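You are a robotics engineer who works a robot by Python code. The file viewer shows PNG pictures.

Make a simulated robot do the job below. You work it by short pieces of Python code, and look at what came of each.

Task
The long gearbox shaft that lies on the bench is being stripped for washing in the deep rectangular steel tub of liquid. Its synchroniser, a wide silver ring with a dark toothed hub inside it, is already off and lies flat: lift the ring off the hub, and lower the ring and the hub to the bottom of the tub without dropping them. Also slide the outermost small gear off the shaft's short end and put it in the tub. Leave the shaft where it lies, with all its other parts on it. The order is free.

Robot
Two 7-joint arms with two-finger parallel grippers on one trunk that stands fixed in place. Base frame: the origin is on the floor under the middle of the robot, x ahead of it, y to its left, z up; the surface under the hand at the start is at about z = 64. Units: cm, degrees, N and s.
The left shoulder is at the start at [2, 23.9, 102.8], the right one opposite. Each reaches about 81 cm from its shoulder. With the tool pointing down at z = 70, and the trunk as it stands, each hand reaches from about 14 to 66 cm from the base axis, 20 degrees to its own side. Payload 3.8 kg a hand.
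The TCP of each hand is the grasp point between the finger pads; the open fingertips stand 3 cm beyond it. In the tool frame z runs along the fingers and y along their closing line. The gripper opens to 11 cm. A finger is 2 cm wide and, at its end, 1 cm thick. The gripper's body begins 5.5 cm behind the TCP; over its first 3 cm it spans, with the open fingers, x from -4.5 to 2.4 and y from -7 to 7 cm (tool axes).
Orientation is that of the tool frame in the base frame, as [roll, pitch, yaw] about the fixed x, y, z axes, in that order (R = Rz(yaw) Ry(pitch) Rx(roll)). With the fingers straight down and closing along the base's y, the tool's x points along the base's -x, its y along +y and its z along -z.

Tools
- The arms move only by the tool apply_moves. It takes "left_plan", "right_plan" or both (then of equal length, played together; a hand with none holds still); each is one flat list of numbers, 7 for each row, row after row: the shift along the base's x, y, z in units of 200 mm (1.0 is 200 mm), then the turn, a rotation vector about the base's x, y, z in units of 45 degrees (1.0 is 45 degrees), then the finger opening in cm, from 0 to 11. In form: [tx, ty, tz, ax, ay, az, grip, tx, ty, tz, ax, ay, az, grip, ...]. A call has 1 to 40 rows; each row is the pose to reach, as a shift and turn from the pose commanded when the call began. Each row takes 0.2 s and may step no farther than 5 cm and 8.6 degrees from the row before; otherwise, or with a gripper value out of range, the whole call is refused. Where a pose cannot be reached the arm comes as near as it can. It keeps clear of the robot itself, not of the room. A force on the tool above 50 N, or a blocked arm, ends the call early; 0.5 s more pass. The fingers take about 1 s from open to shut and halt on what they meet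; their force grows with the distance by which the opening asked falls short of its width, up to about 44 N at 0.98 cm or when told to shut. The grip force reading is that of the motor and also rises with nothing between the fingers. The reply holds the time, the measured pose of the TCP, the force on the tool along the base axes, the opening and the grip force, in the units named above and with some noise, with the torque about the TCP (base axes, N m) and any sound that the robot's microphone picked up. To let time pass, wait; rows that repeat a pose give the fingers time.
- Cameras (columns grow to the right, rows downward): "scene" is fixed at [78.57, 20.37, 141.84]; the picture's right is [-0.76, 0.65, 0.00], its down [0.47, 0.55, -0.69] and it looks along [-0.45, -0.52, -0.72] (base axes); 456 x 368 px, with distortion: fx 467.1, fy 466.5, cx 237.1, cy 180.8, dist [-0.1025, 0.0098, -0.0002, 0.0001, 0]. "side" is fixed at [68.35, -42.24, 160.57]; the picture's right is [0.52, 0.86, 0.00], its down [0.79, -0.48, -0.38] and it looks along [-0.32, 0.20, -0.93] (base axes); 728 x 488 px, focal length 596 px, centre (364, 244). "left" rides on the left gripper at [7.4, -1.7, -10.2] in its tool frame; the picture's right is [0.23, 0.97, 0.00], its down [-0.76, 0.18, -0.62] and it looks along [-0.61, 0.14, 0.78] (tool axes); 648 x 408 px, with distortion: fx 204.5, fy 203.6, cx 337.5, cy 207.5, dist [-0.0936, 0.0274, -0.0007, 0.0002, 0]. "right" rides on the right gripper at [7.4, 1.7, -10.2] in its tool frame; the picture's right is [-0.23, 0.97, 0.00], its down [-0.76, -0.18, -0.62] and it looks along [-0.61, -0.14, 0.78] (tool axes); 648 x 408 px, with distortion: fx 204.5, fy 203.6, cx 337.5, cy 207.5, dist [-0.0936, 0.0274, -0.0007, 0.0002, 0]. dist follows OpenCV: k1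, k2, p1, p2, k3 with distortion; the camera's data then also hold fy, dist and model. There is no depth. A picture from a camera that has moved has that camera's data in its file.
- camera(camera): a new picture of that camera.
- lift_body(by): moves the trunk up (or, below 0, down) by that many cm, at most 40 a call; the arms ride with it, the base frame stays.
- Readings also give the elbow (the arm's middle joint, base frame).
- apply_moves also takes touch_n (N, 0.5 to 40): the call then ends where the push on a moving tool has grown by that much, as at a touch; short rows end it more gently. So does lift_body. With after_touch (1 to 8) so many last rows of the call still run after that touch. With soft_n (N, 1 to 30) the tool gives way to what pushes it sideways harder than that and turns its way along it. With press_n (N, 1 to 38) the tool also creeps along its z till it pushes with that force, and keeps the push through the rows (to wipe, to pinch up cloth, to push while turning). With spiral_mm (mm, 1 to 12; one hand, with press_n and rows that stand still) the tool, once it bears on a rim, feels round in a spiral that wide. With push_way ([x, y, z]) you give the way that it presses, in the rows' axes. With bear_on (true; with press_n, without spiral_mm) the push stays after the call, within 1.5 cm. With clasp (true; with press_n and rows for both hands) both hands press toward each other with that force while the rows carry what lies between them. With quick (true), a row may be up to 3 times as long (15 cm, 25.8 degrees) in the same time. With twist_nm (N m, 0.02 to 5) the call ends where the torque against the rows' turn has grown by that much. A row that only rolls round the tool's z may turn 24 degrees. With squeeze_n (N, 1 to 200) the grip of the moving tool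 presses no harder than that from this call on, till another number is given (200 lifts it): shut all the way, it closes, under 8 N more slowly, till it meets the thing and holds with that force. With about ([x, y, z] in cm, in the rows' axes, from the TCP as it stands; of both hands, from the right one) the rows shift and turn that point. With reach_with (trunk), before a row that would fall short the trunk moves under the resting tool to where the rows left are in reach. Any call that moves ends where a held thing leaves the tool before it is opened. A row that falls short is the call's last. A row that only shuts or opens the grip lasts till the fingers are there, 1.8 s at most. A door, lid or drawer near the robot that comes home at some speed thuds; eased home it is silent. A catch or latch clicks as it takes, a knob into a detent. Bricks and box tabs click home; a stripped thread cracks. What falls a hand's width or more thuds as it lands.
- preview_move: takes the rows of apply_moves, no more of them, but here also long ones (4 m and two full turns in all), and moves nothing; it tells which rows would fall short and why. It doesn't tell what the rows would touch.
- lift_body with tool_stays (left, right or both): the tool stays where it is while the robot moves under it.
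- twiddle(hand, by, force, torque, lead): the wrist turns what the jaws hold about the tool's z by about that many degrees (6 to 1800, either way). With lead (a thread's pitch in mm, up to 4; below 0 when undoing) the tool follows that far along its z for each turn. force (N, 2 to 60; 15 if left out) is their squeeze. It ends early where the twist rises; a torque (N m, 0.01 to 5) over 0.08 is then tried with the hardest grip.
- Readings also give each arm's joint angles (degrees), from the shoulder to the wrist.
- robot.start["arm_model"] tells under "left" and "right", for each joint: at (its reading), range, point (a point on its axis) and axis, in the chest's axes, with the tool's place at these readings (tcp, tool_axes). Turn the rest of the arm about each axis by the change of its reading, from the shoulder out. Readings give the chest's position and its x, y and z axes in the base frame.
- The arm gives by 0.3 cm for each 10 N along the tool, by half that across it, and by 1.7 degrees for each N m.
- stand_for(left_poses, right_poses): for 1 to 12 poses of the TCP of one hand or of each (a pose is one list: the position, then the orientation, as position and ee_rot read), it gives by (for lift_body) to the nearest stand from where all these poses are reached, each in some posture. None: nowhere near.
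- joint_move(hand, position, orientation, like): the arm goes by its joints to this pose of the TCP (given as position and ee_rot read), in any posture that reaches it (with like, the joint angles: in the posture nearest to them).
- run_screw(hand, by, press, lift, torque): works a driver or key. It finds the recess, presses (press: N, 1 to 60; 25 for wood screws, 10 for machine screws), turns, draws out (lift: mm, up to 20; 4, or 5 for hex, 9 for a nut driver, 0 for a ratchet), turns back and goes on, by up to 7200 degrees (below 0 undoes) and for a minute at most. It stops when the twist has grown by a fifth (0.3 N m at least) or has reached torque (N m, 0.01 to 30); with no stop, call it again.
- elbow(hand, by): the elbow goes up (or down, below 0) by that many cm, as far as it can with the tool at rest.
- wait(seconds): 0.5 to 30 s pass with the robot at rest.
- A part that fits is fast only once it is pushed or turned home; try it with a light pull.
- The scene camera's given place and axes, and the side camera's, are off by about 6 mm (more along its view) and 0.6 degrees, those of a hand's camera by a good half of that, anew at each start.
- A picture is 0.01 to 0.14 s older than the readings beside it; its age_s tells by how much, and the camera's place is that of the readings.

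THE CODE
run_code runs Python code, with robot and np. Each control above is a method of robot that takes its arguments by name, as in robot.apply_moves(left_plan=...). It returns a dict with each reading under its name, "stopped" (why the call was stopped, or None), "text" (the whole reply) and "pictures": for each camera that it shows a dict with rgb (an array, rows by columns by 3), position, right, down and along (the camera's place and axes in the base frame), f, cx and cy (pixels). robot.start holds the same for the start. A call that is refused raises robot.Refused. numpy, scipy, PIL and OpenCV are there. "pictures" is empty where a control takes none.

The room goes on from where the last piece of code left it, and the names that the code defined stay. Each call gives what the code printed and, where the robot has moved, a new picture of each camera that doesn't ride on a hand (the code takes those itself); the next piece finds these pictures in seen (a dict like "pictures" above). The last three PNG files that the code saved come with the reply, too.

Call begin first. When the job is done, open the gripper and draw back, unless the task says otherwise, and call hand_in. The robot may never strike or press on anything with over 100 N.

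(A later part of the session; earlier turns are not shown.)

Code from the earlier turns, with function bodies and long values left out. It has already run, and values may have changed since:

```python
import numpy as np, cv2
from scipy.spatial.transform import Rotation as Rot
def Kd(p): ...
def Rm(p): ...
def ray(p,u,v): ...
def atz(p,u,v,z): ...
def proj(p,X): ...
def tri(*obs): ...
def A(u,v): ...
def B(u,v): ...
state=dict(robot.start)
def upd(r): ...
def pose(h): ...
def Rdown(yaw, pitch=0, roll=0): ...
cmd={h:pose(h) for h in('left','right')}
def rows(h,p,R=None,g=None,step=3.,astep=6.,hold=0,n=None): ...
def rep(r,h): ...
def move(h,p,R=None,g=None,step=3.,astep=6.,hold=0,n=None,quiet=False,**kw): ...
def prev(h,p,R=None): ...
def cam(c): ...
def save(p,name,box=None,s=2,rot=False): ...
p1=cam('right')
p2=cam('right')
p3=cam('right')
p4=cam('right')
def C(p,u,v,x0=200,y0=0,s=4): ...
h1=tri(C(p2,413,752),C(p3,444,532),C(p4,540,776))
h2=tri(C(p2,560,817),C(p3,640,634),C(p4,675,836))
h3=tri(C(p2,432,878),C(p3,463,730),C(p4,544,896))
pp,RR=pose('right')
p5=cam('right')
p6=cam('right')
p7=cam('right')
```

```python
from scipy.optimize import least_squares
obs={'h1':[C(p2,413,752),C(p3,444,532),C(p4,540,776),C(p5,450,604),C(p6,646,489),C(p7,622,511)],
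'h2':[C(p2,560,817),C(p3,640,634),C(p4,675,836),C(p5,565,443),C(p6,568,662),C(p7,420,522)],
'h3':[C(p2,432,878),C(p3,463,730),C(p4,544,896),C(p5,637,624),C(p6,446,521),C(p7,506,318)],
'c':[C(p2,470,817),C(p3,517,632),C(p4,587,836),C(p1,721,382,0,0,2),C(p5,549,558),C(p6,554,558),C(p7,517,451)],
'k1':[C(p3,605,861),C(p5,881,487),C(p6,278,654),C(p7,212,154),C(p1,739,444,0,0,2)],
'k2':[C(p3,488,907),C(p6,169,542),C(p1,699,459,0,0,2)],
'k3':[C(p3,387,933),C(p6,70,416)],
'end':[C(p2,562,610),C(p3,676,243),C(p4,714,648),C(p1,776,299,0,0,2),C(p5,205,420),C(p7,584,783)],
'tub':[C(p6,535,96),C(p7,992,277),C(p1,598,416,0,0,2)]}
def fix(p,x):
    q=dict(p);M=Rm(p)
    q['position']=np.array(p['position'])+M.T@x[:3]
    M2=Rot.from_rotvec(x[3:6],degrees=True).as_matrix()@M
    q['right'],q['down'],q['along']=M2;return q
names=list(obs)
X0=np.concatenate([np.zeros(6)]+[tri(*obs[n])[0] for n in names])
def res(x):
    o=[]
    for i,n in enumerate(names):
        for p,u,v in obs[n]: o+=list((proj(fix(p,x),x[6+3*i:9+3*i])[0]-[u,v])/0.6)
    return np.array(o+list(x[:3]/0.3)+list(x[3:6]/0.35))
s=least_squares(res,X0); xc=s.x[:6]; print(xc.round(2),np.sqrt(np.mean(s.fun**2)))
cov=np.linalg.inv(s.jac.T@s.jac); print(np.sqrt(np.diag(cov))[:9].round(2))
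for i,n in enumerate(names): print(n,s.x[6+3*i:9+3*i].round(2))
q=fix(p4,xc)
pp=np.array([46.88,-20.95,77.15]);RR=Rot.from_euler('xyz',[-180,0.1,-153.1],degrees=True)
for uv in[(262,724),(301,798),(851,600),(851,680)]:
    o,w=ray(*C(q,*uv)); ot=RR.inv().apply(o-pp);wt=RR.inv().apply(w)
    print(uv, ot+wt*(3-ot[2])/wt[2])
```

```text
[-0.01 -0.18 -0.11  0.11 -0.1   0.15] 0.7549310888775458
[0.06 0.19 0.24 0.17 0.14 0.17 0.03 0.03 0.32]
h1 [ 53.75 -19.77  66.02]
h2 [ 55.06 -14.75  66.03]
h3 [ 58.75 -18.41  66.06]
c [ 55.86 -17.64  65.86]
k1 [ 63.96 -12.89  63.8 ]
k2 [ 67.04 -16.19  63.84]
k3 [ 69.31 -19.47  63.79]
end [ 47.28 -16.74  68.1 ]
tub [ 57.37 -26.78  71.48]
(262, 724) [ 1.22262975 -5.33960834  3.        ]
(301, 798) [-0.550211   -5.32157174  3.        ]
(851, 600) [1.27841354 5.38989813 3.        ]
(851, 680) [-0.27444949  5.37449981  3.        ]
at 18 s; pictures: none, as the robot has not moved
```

```python
def camr(): return fix(cam('right'),xc)
RC=np.array([55.85,-17.64])
move('right',[*RC,77],Rdown(45),astep=8,hold=1)
r=upd(robot.lift_body(by=-7,tool_stays='right')); print(r['text'])
cmd['left']=pose('left')
for q in([61.5,-38,67],[55,-43,67],[49,-48,67]): prev('right',q,Rdown(45))
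move('right',[*RC,70.5],Rdown(45),g=10,step=1.5,hold=2)
pa=camr(); save(pa,'a.png',(200,50,500,310),4)
```

```text
right pos [55.83, -17.66, 77.08] rot [180.0, -0.2, -135.1] F [0.2, 0.4, 0.2] M [-0.02, 0.01, 0.03] w 11.02 gf 0.0 stopped: None
    ["right joints allow a turn about the tool's z of: [180.0, -170.0]"]
time: 23.2
left_position: [28.62, -5.29, 91.49]
left_ee_rot: [-179.9, 0.0, 180.0]
left_ft_force: [0.0, -0.5, 0.4]
left_moment: [0.01, -0.01, 0.03]
left_width: 10.98
left_grasp_force: 0.1
left_joint angles: [90.7, -0.4, -63.8, 105.7, 98.3, -115.0, 108.1]
left_elbow: [34.26, 21.02, 97.41]
right_position: [55.8, -17.66, 77.28]
right_ee_rot: [-179.9, -0.1, -134.9]
right_ft_force: [-0.9, 0.9, -0.4]
right_moment: [-0.02, 0.0, 0.03]
right_width: 11.02
right_grasp_force: 0.0
right_joint angles: [81.4, 25.6, -73.6, 69.8, 78.3, -99.2, -2.9]
right_elbow: [32.12, -35.17, 92.32]
trunk travel left (down, up): [-5.5, 51.5]
chest position: [-0.1, -0.02, 95.88]
chest axes: [[1.0, 0.0, 0.0002], [0.0, 1.0, 0.0], [-0.0002, 0.0, 1.0]]
every row is in reach
every row is in reach
every row is in reach
right pos [55.9, -17.61, 70.64] rot [-179.9, -0.1, -134.9] F [-0.5, -0.8, 1.2] M [-0.02, -0.03, -0.02] w 10.01 gf 0.1 stopped: None
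    ["right joints allow a turn about the tool's z of: [180.0, -170.0]"]
at 25 s; pictures: scene, side, a.png
```

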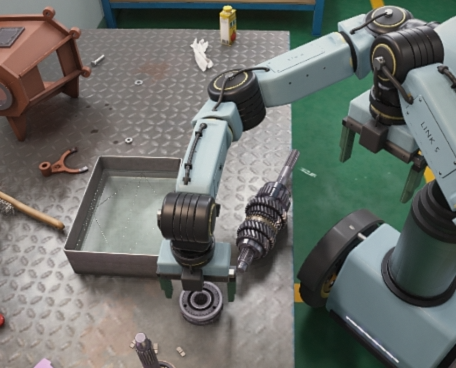

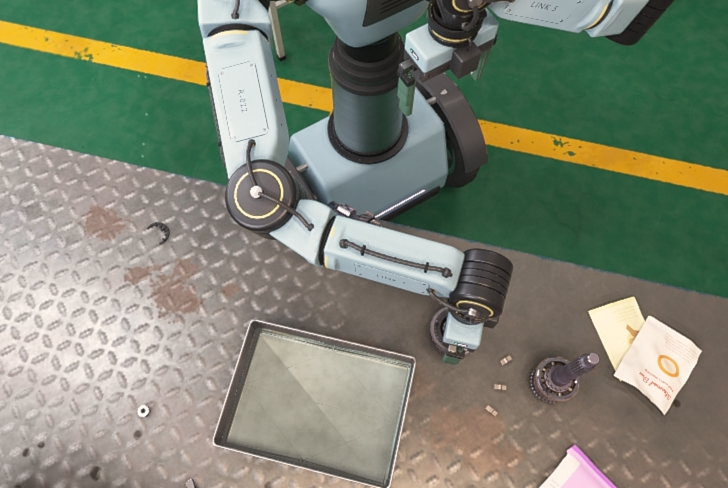

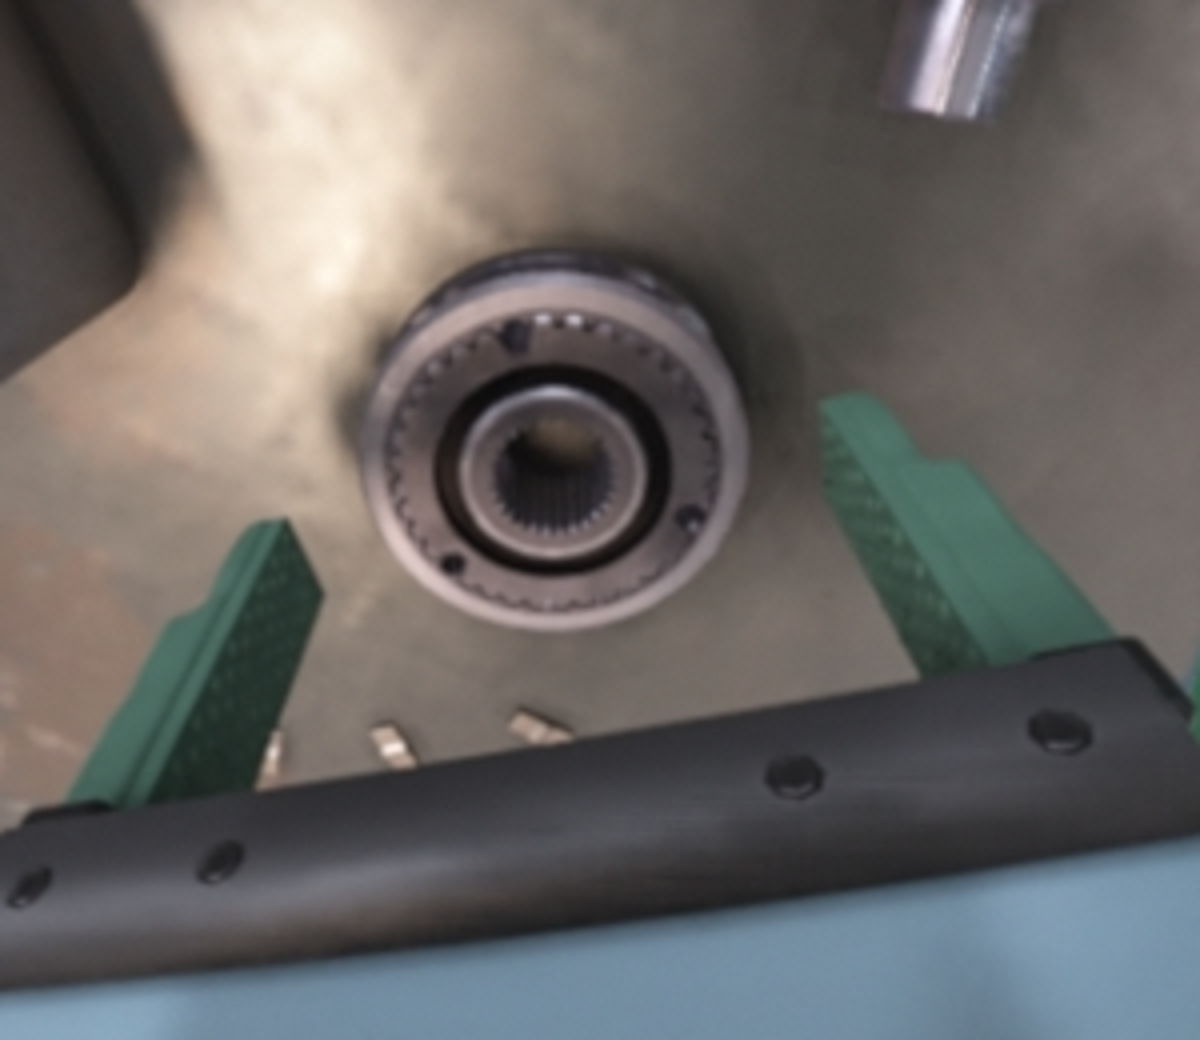

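```python
print(atz(*C(pa,554,470,200,50),65.9))
move('right',[*RC,68],Rdown(45),step=0.8,touch_n=4)
r=move('right',[*RC,66],Rdown(45),step=0.15,touch_n=3)
pa=camr(); save(pa,'a.png',(200,50,500,310),4)
```

```text
[ 55.76282396 -17.66780138  65.9       ]
right pos [55.8, -17.61, 68.03] rot [-179.9, -0.1, -134.9] F [-0.2, -0.2, -0.2] M [0.03, -0.04, 0.01] w 10.01 gf 0.1 stopped: None
    ["right joints allow a turn about the tool's z of: [180.0, -170.0]"]
right pos [55.93, -17.68, 66.93] rot [-179.9, -0.1, -134.9] F [-0.9, 0.1, 0.0] M [0.02, -0.04, -0.01] w 10.01 gf 0.1 stopped: stopped in row 10 (right hand): the force on the tool changed by as much as was asked; the commanded pose now lies on the row's line, as far along as the tool got
    ["right joints allow a turn about the tool's z of: [180.0, -160.0]", "stopped in row 10 (right hand): the force on the tool changed by as much as was asked; the commanded pose now lies on the row's line, as far along as the tool got"]
at 29 s; pictures: scene, side, a.png
```

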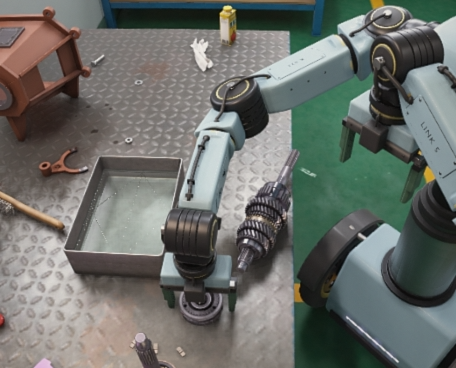

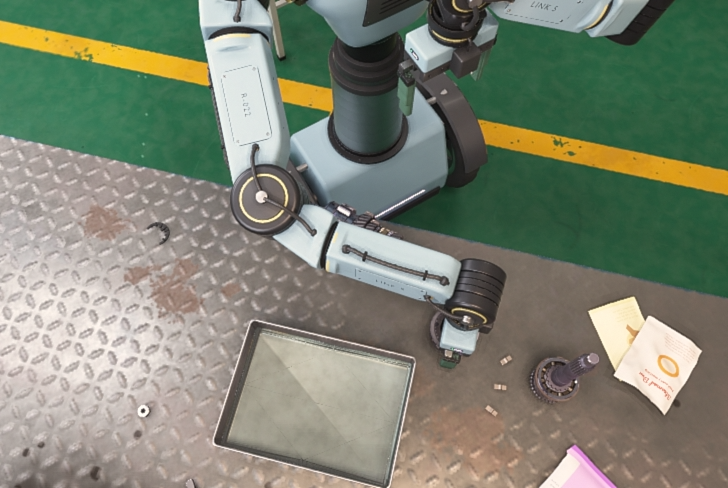

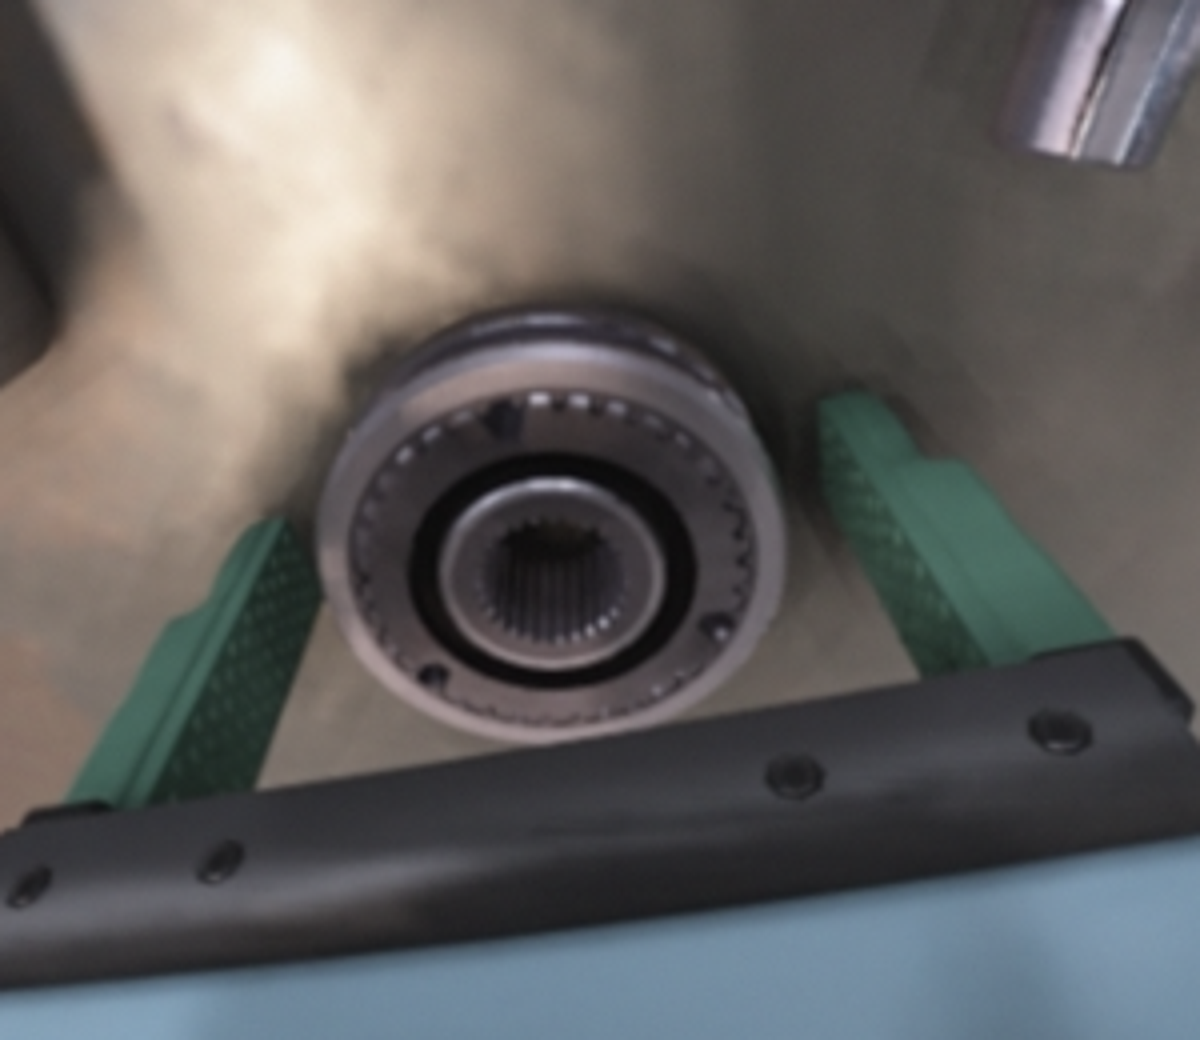

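```python
move('right',[55.83,-17.66,67.12],Rdown(45),hold=1)
w0=upd(robot.wait(seconds=1)); rep(w0,'right')
move('right',cmd['right'][0],g=8.4,hold=2)
move('right',cmd['right'][0],g=0,hold=5,squeeze_n=28)
w=upd(robot.wait(seconds=0.6)); rep(w,'right')
pa=camr(); save(pa,'a.png',(200,50,500,310),4)
```

```text
right pos [55.67, -17.58, 67.13] rot [-179.9, -0.1, -134.9] F [-0.1, 0.1, -0.1] M [0.0, 0.0, 0.0] w 10.01 gf 0.0 stopped: None
    ["right joints allow a turn about the tool's z of: [180.0, -170.0]"]
right pos [55.68, -17.59, 67.12] rot [-179.9, -0.1, -134.9] F [-0.1, 0.6, -1.0] M [0.03, 0.0, -0.03] w 10.01 gf 0.1 stopped: None
right pos [55.68, -17.58, 67.12] rot [-179.9, -0.1, -134.9] F [-0.4, -1.3, 0.2] M [-0.02, 0.01, 0.04] w 8.41 gf 0.1 stopped: None
    ["right joints allow a turn about the tool's z of: [180.0, -170.0]"]
right pos [55.65, -17.57, 67.13] rot [-179.9, 0.0, -135.0] F [0.3, -1.4, 1.0] M [0.1, -0.01, -0.01] w 7.98 gf 26.1 stopped: None
    ["right joints allow a turn about the tool's z of: [180.0, -170.0]"]
right pos [55.64, -17.57, 67.13] rot [-179.9, 0.0, -135.0] F [0.4, -0.2, -0.8] M [-0.14, 0.02, 0.03] w 7.98 gf 26.7 stopped: None
at 34 s; pictures: scene, side, a.png
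```

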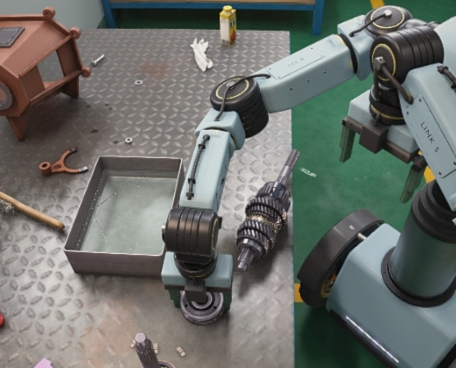

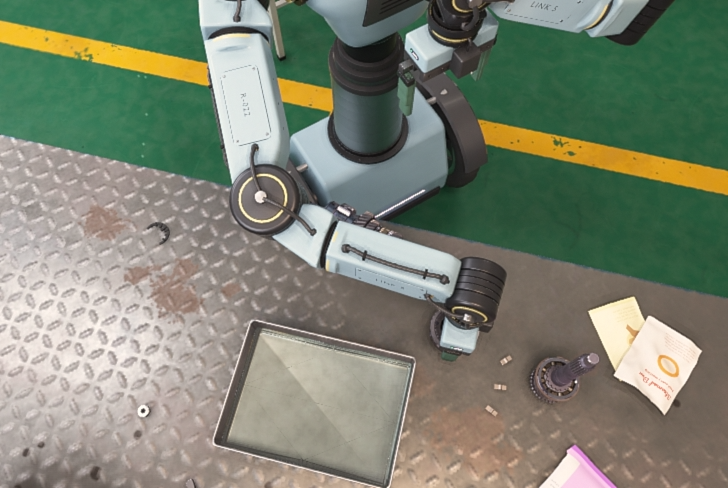

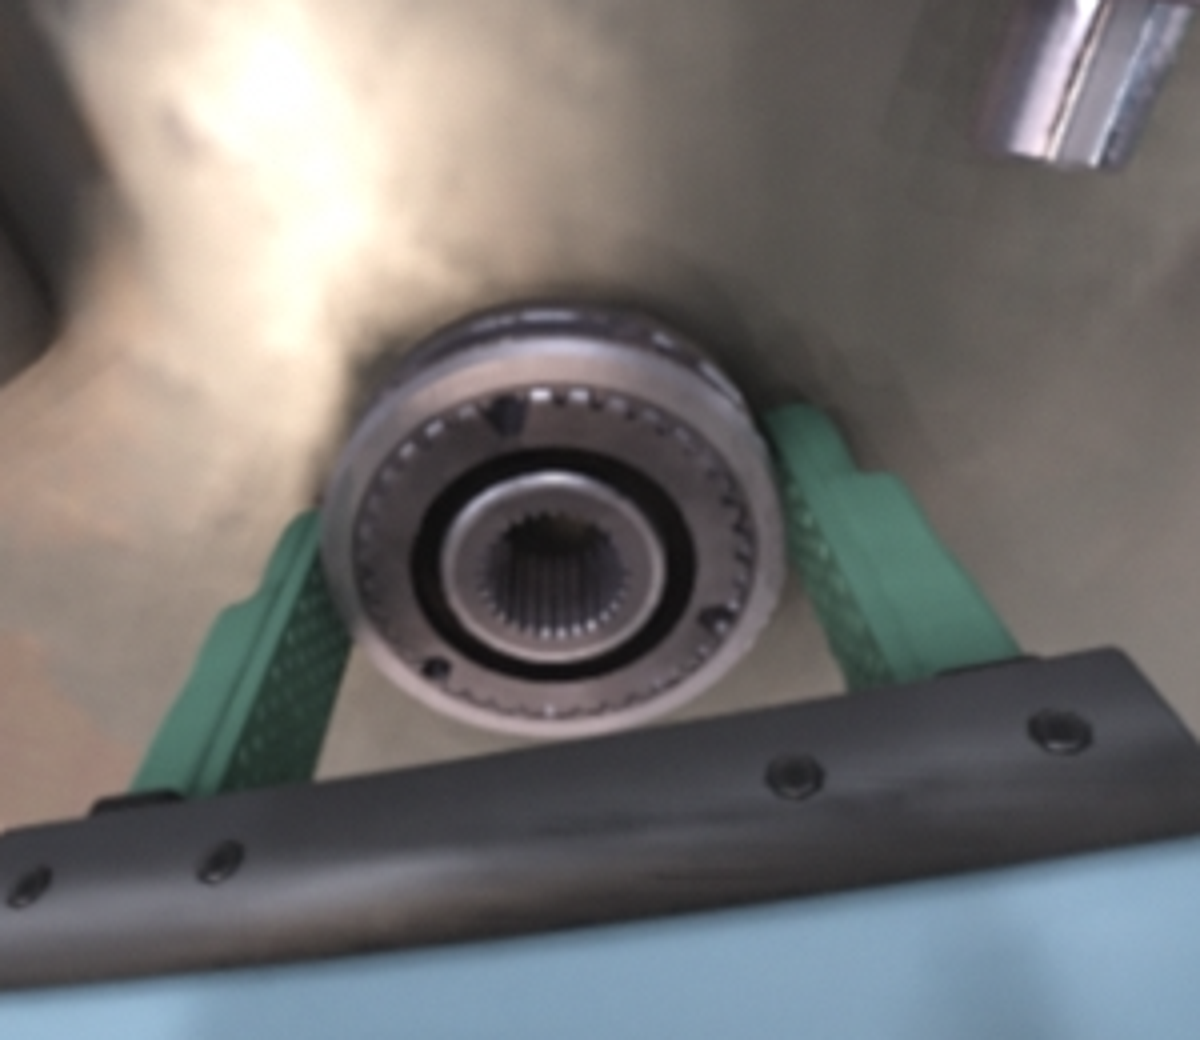

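```python
def rel(h,d,**kw): return move(h,cmd[h][0]+np.array(d,float),**kw)
cmd['right']=(pose('right')[0],cmd['right'][1])
rel('right',[0,0,1.2],step=0.15,hold=4)
pa=camr(); save(pa,'a.png',(200,50,500,310),4)
```

```text
right pos [55.77, -17.52, 68.27] rot [180.0, 0.0, -135.0] F [-0.3, -0.4, -2.2] M [-0.04, 0.04, 0.03] w 7.98 gf 26.7 stopped: None
    ["right joints allow a turn about the tool's z of: [180.0, -170.0]"]
at 36 s; pictures: scene, side, a.png
```

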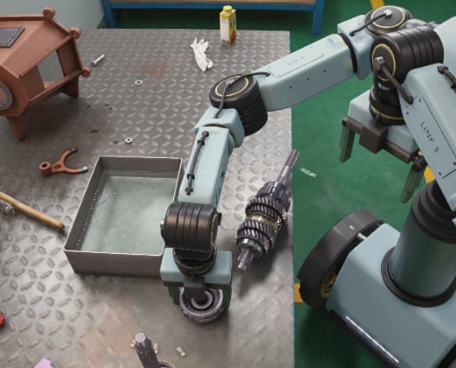

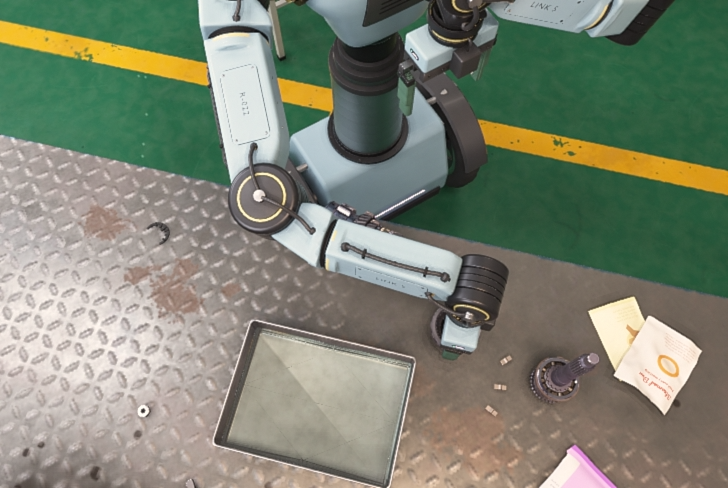

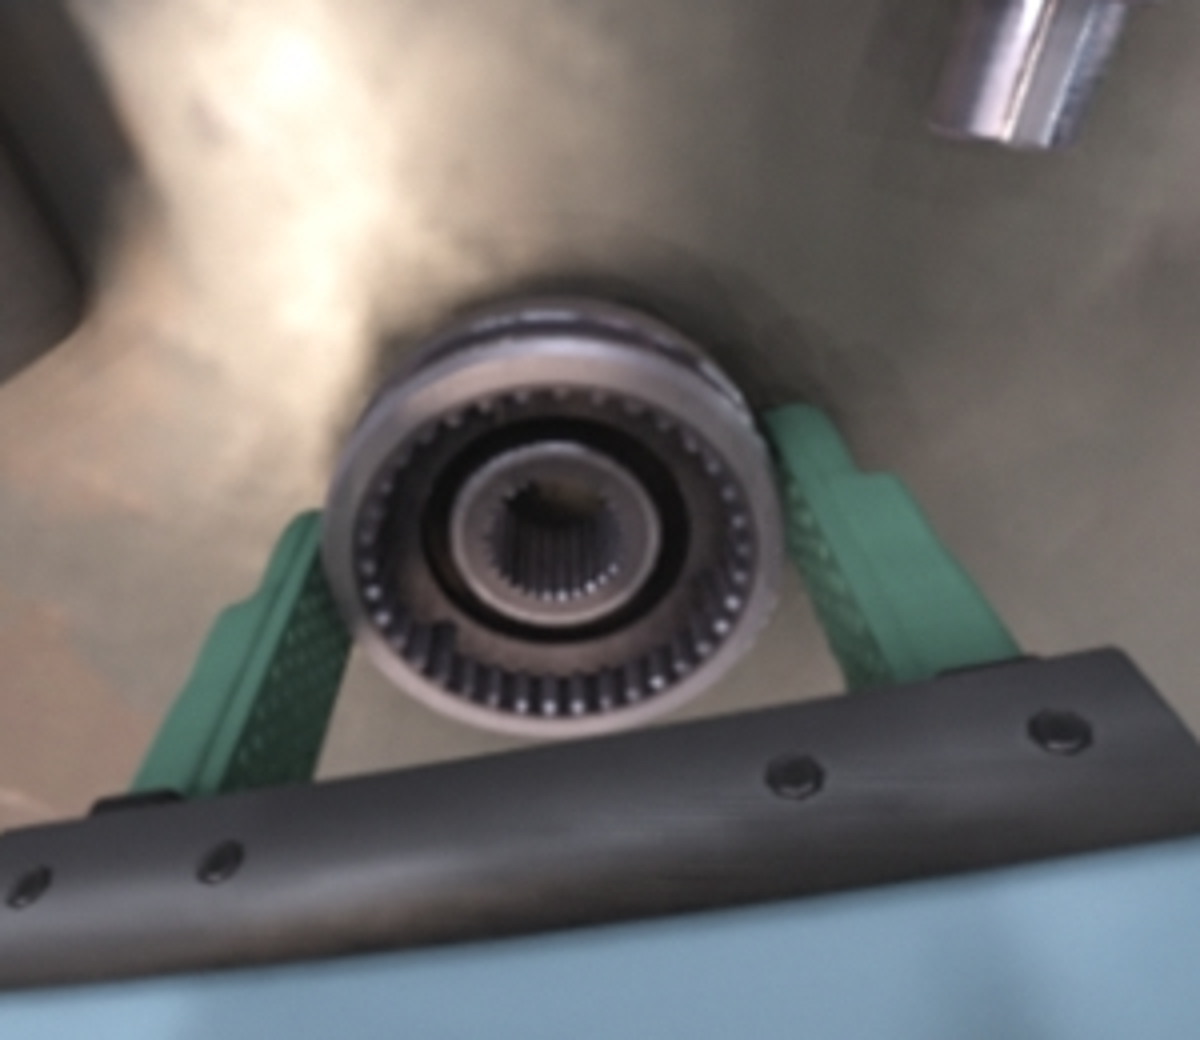

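```python
rel('right',[0,0,2.3],step=0.15,hold=4)
pa=camr(); save(pa,'a.png',(200,50,500,310),3)
f=state['right_ft_force'][2]
if f>-3.3:
    rel('right',[0,0,8.5],step=1,hold=3)
    pb=camr(); save(pb,'b.png',None,2)
```

```text
right pos [55.8, -17.64, 70.79] rot [180.0, 0.0, -135.0] F [-1.1, 0.0, -3.1] M [0.01, 0.01, 0.02] w 7.98 gf 25.8 stopped: None
    ["right joints allow a turn about the tool's z of: [180.0, -170.0]"]
right pos [55.62, -17.72, 79.12] rot [-180.0, -0.1, -134.9] F [0.1, 0.6, -2.6] M [-0.02, 0.02, -0.01] w 7.98 gf 26.6 stopped: None
    ["right joints allow a turn about the tool's z of: [180.0, -170.0]"]
at 43 s; pictures: scene, side, a.png, b.png
```

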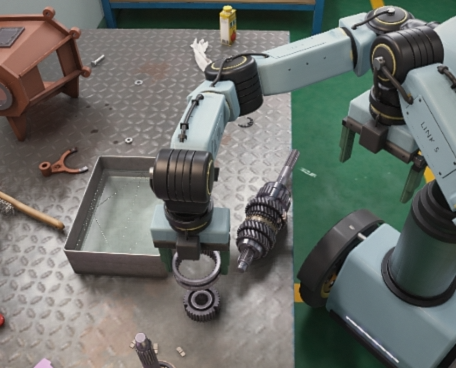

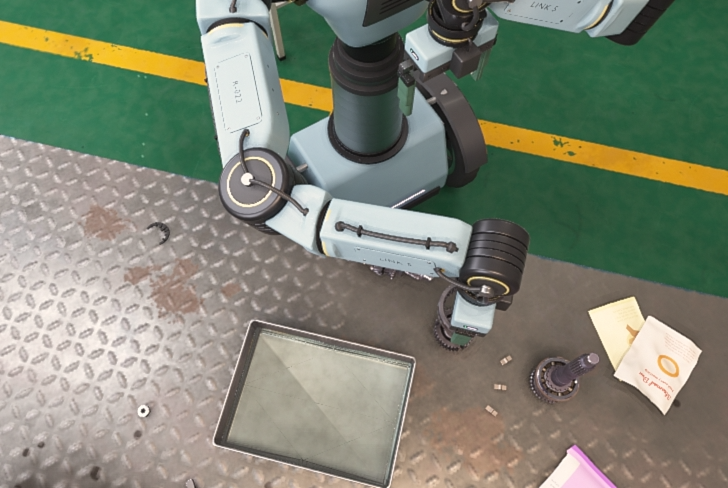

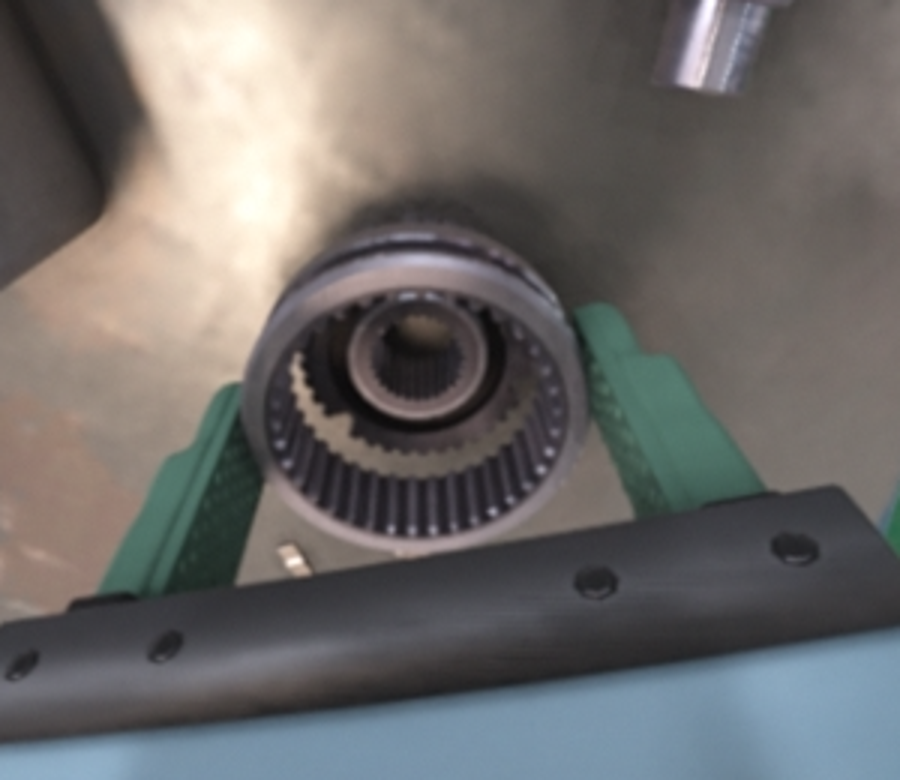

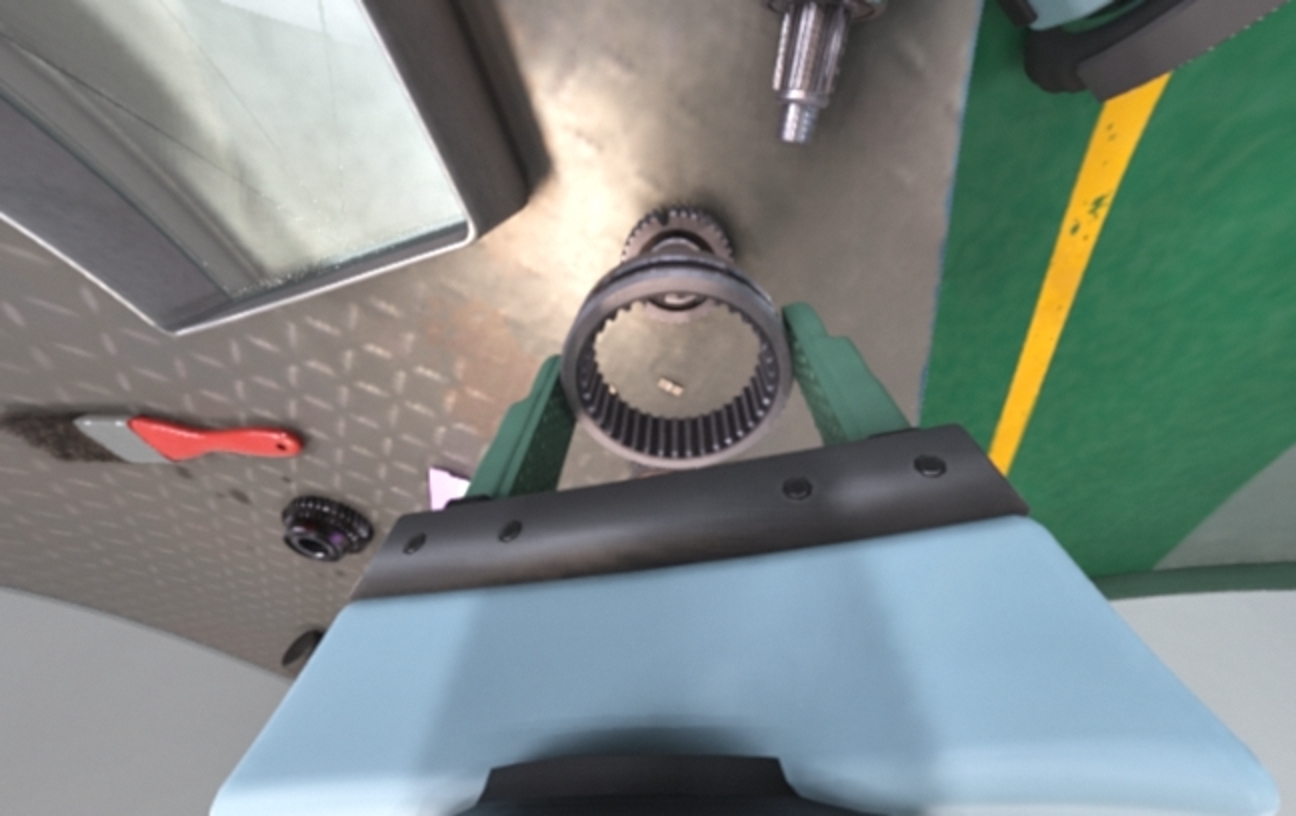

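```python
move('right',[55.1,-42.7,80],Rdown(45.5),step=1.8,hold=3)
pc=camr(); save(pc,'a.png',None,2)
move('right',[50.2,-47.7,80],Rdown(45.5),step=1.8,hold=3)
pd=camr(); save(pd,'b.png',None,2)
corn=np.array([[39.3,-45.3,71.7],[57.35,-26.8,71.7],[70.8,-40.1,71.7],[52.9,-58.5,71.7]])
for p in(pb,pc,pd): print((proj(p,corn)*2+.5).round())
```

```text
right pos [55.15, -42.59, 80.02] rot [180.0, 0.0, -134.3] F [-0.1, -0.3, -3.6] M [-0.01, -0.01, 0.04] w 7.98 gf 26.1 stopped: None
    ["right joints allow a turn about the tool's z of: [210.0, -130.0]"]
right pos [50.32, -47.67, 80.11] rot [179.9, -0.1, -134.4] F [0.9, 0.0, -3.0] M [-0.03, 0.0, 0.02] w 7.98 gf 26.3 stopped: None
    ["right joints allow a turn about the tool's z of: [210.0, -130.0]"]
[[-6.61145674e+08 -1.21463784e+09]
 [ 4.68000000e+02  2.34000000e+02]
 [ 1.40000000e+02  3.32000000e+02]
 [-1.74870400e+06 -1.24448900e+06]]
[[ 936. -268.]
 [ 867.  458.]
 [ 587.  501.]
 [ 318.   15.]]
[[888. 105.]
 [859. 521.]
 [618. 554.]
 [435. 227.]]
at 48 s; pictures: scene, side, a.png, b.png
```

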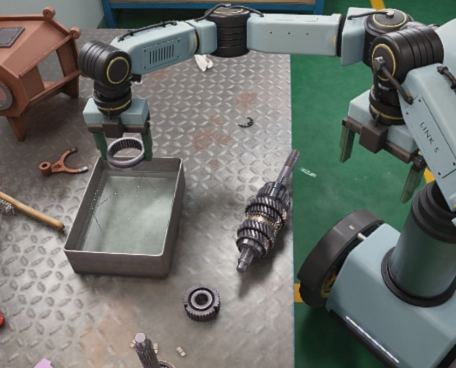

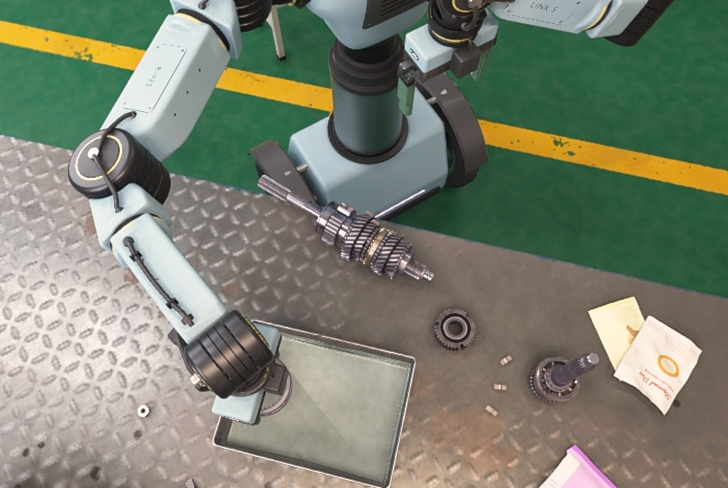

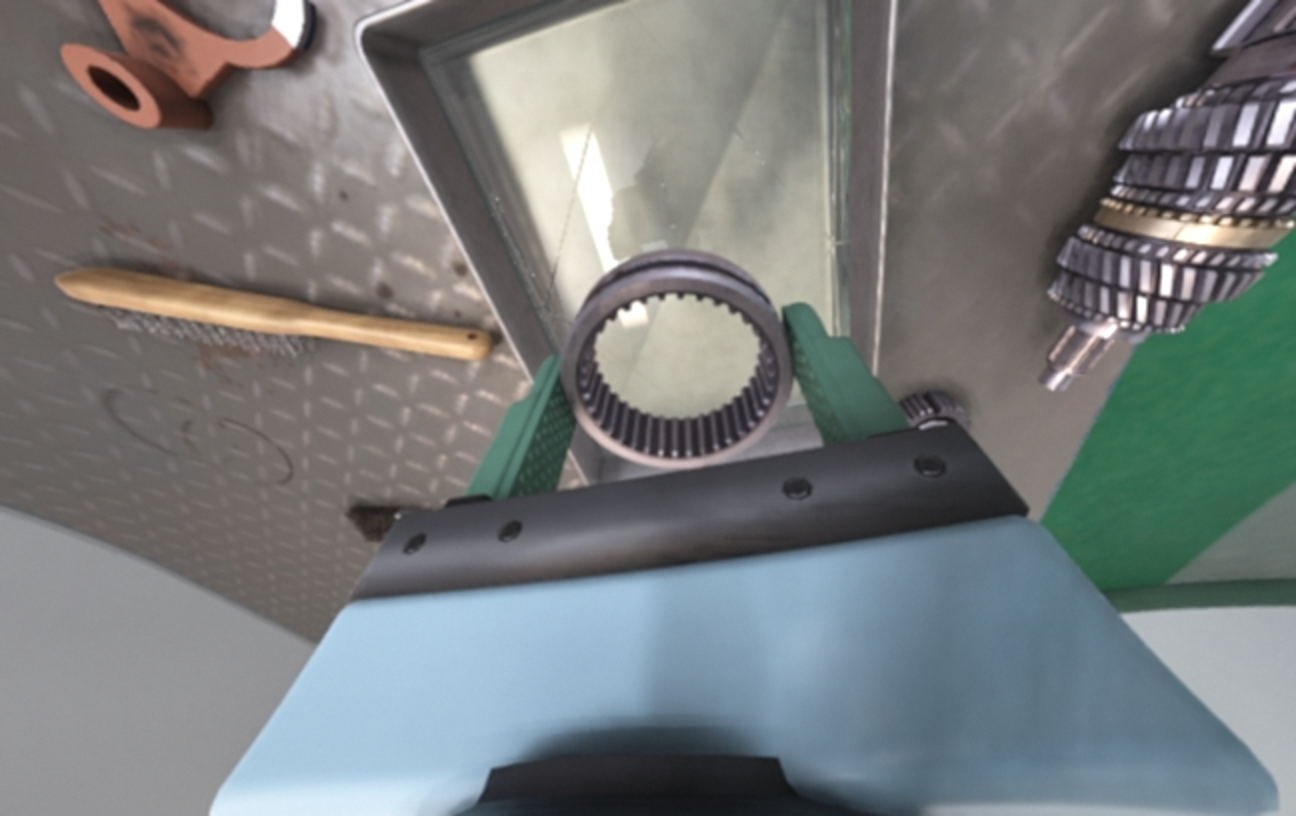

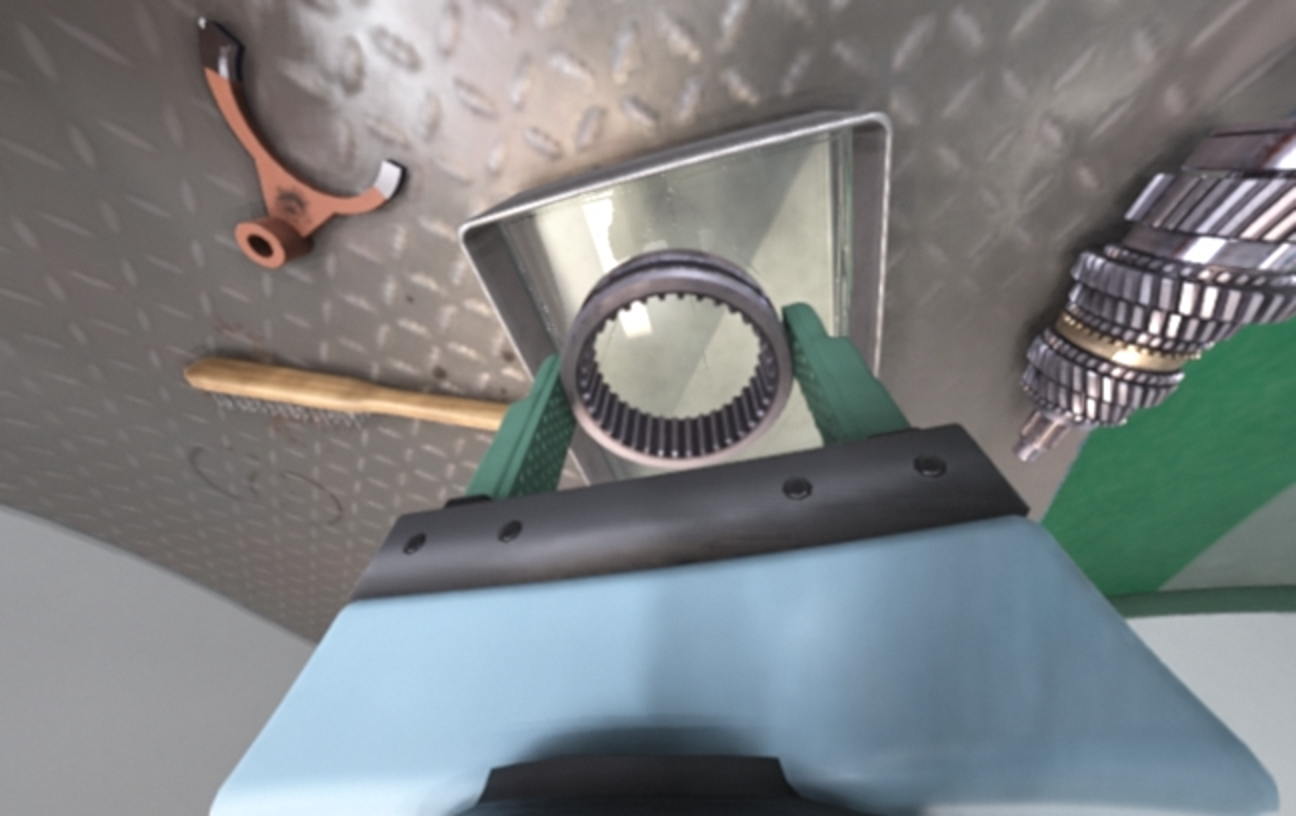

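```python
D=lambda p,u,v:C(p,u,v,0,0,2)
q1=fix(p1,xc)
print(tri(D(pc,359,28),D(pd,462,230),D(q1,73,247)))
print(tri(D(pd,885,118),D(q1,218,14)))
print(tri(D(pb,472,238),D(q1,598,416),C(fix(p6,xc),535,96),C(fix(p7,xc),992,277)))
for o in (D(pc,359,28),D(pd,462,230),D(pd,885,118),D(pb,472,238),D(pb,175,333)): print(atz(*o,71.7))
```

```text
(array([ 52.65, -57.61,  71.14]), [0.06, 0.03, 0.04])
(array([ 39.76, -44.95,  71.48]), [0.18, 0.18])
(array([ 57.39, -26.74,  71.52]), [0.13, 0.07, 0.05, 0.03])
[ 52.50837721 -57.34942297  71.7       ]
[ 52.39450277 -57.40923463  71.7       ]
[ 39.6337887  -45.06467287  71.7       ]
[ 57.40828695 -26.59923982  71.7       ]
[ 69.92993005 -38.67884062  71.7       ]
at 48 s; pictures: none, as the robot has not moved
```

```python
TC=np.array([54.95,-42.0]); ta=np.array([np.cos(np.radians(46.3)),np.sin(np.radians(46.3))]); tb=np.array([-ta[1],ta[0]])
T1=TC-7.2*ta
move('right',[*T1,77],Rdown(46),step=1.2,hold=1)
r=move('right',[*T1,68.6],Rdown(46),step=0.5,touch_n=5)
pa=camr(); save(pa,'a.png',None,2)
if not r['stopped']:
    r=move('right',[*T1,66.6],Rdown(46),step=0.12,touch_n=4)
    w=upd(robot.wait(seconds=0.8)); rep(w,'right')
    pa=camr(); save(pa,'b.png',None,2)
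```

```text
right pos [50.08, -47.26, 77.03] rot [179.9, 0.0, -134.0] F [-0.5, 0.8, -3.2] M [-0.02, 0.03, 0.05] w 7.98 gf 26.5 stopped: None
    ["right joints allow a turn about the tool's z of: [210.0, -130.0]"]
right pos [50.11, -47.24, 68.61] rot [179.9, 0.0, -134.0] F [0.5, 0.4, -1.8] M [-0.02, 0.02, 0.02] w 7.98 gf 26.5 stopped: None
    ["right joints allow a turn about the tool's z of: [210.0, -130.0]"]
right pos [50.05, -47.29, 67.65] rot [179.9, -0.1, -134.0] F [0.1, -0.3, -2.1] M [-0.01, 0.02, 0.01] w 7.98 gf 27.0 stopped: stopped in row 12 (right hand): the force on the tool changed by as much as was asked; the commanded pose now lies on the row's line, as far along as the tool got
    ["right joints allow a turn about the tool's z of: [210.0, -130.0]", "stopped in row 12 (right hand): the force on the tool changed by as much as was asked; the commanded pose now lies on the row's line, as far along as the tool got"]
right pos [50.07, -47.28, 67.66] rot [179.9, -0.1, -134.0] F [0.3, 0.6, -2.1] M [0.01, -0.01, 0.05] w 7.98 gf 26.9 stopped: None
at 57 s; pictures: scene, side, a.png, b.png
```

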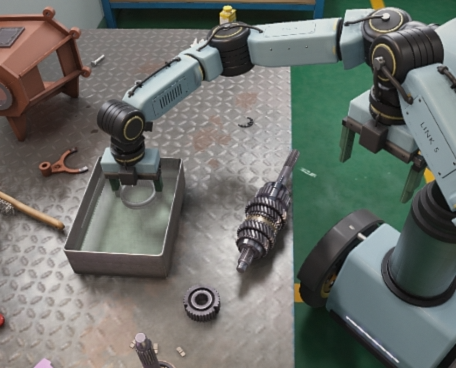

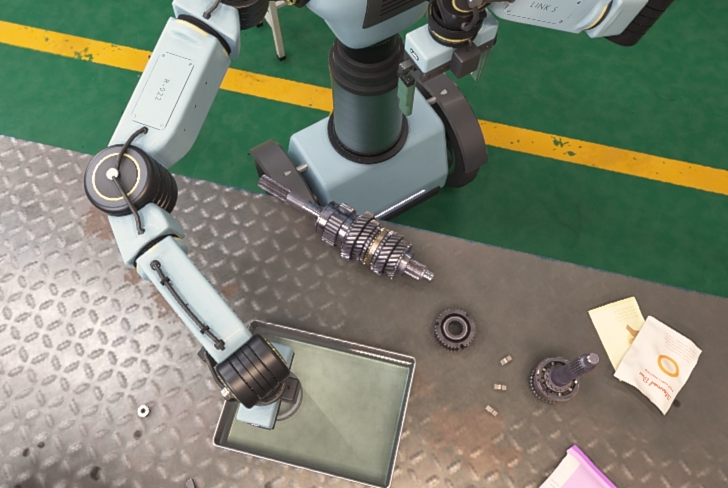

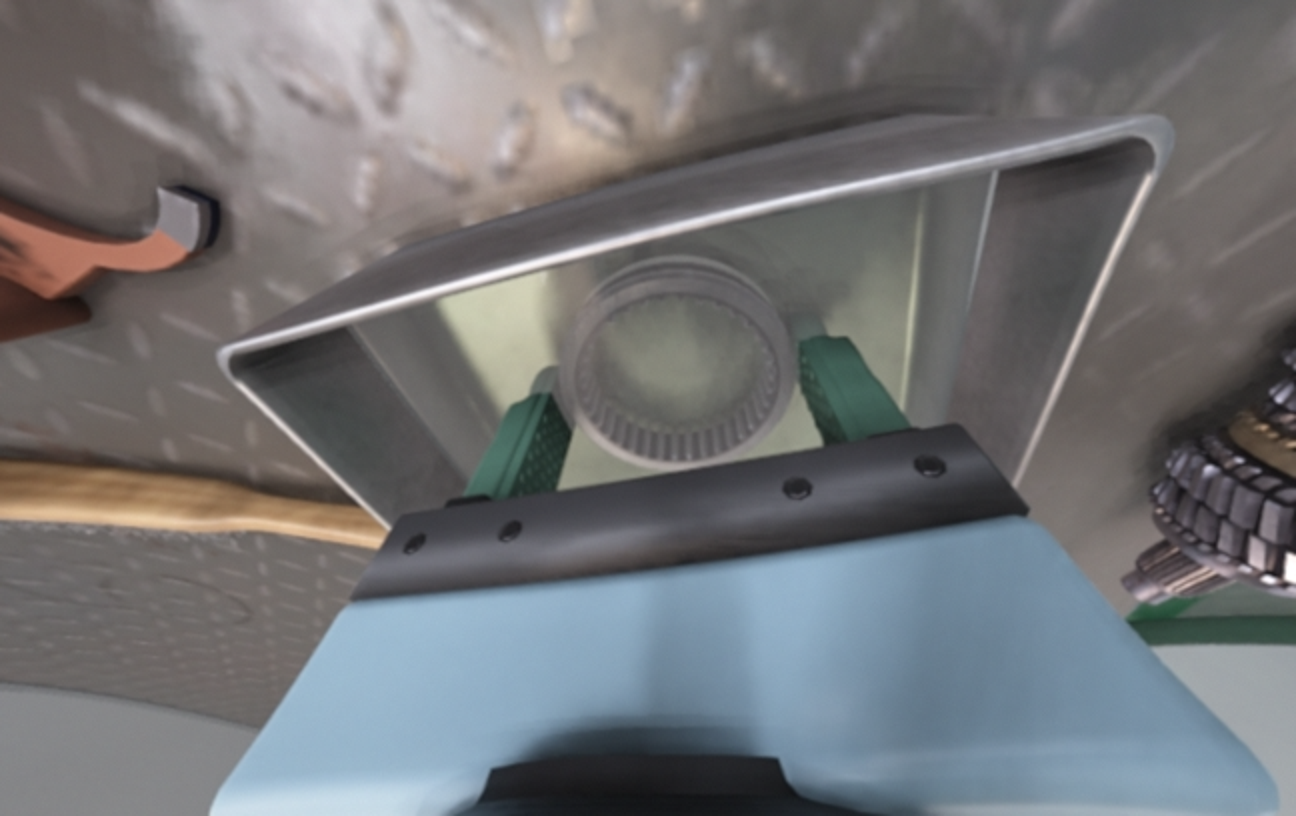

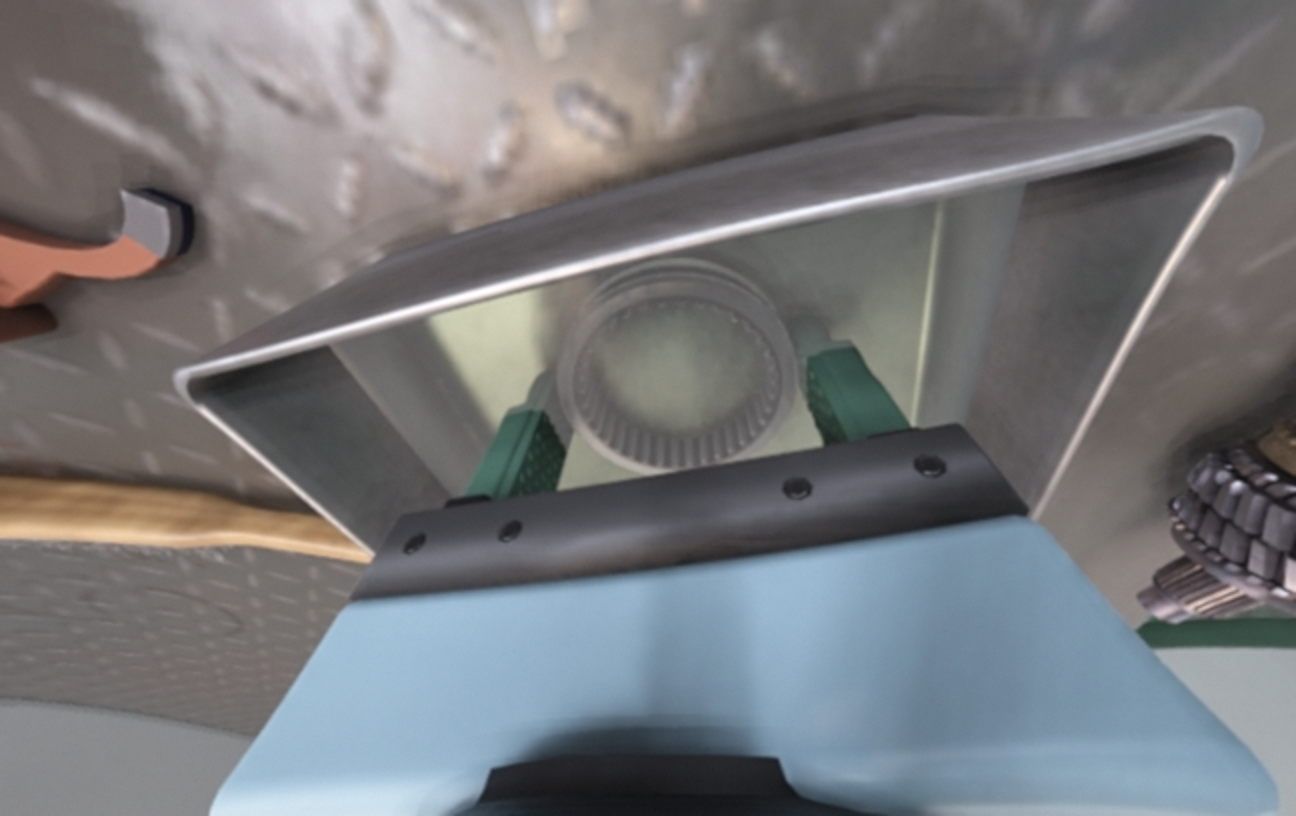

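```python
def settle(h='right',dz=0.1,nmax=6,thr=0.3):
    for i in range(nmax):
        r=rel(h,[0,0,-dz],hold=4,quiet=True)
        print(r[h+'_position'],r[h+'_ft_force'],r['stopped'])
        if r[h+'_ft_force'][2]>thr: return True
    return False
ok=settle()
print(ok)
if ok:
    rel('right',[0,0,0],g=9.6,hold=4)
    pa=camr(); save(pa,'a.png',None,2)
```

```text
[50.08, -47.27, 67.64] [-0.2, 2.0, -0.5] None
[50.09, -47.27, 67.64] [-1.3, -0.6, 1.9] None
True
right pos [50.08, -47.29, 67.66] rot [179.9, 0.0, -134.1] F [0.0, 0.6, 1.3] M [0.01, -0.04, -0.01] w 9.57 gf 0.0 stopped: None
    ["right joints allow a turn about the tool's z of: [210.0, -130.0]"]
at 61 s; pictures: scene, side, a.png
```

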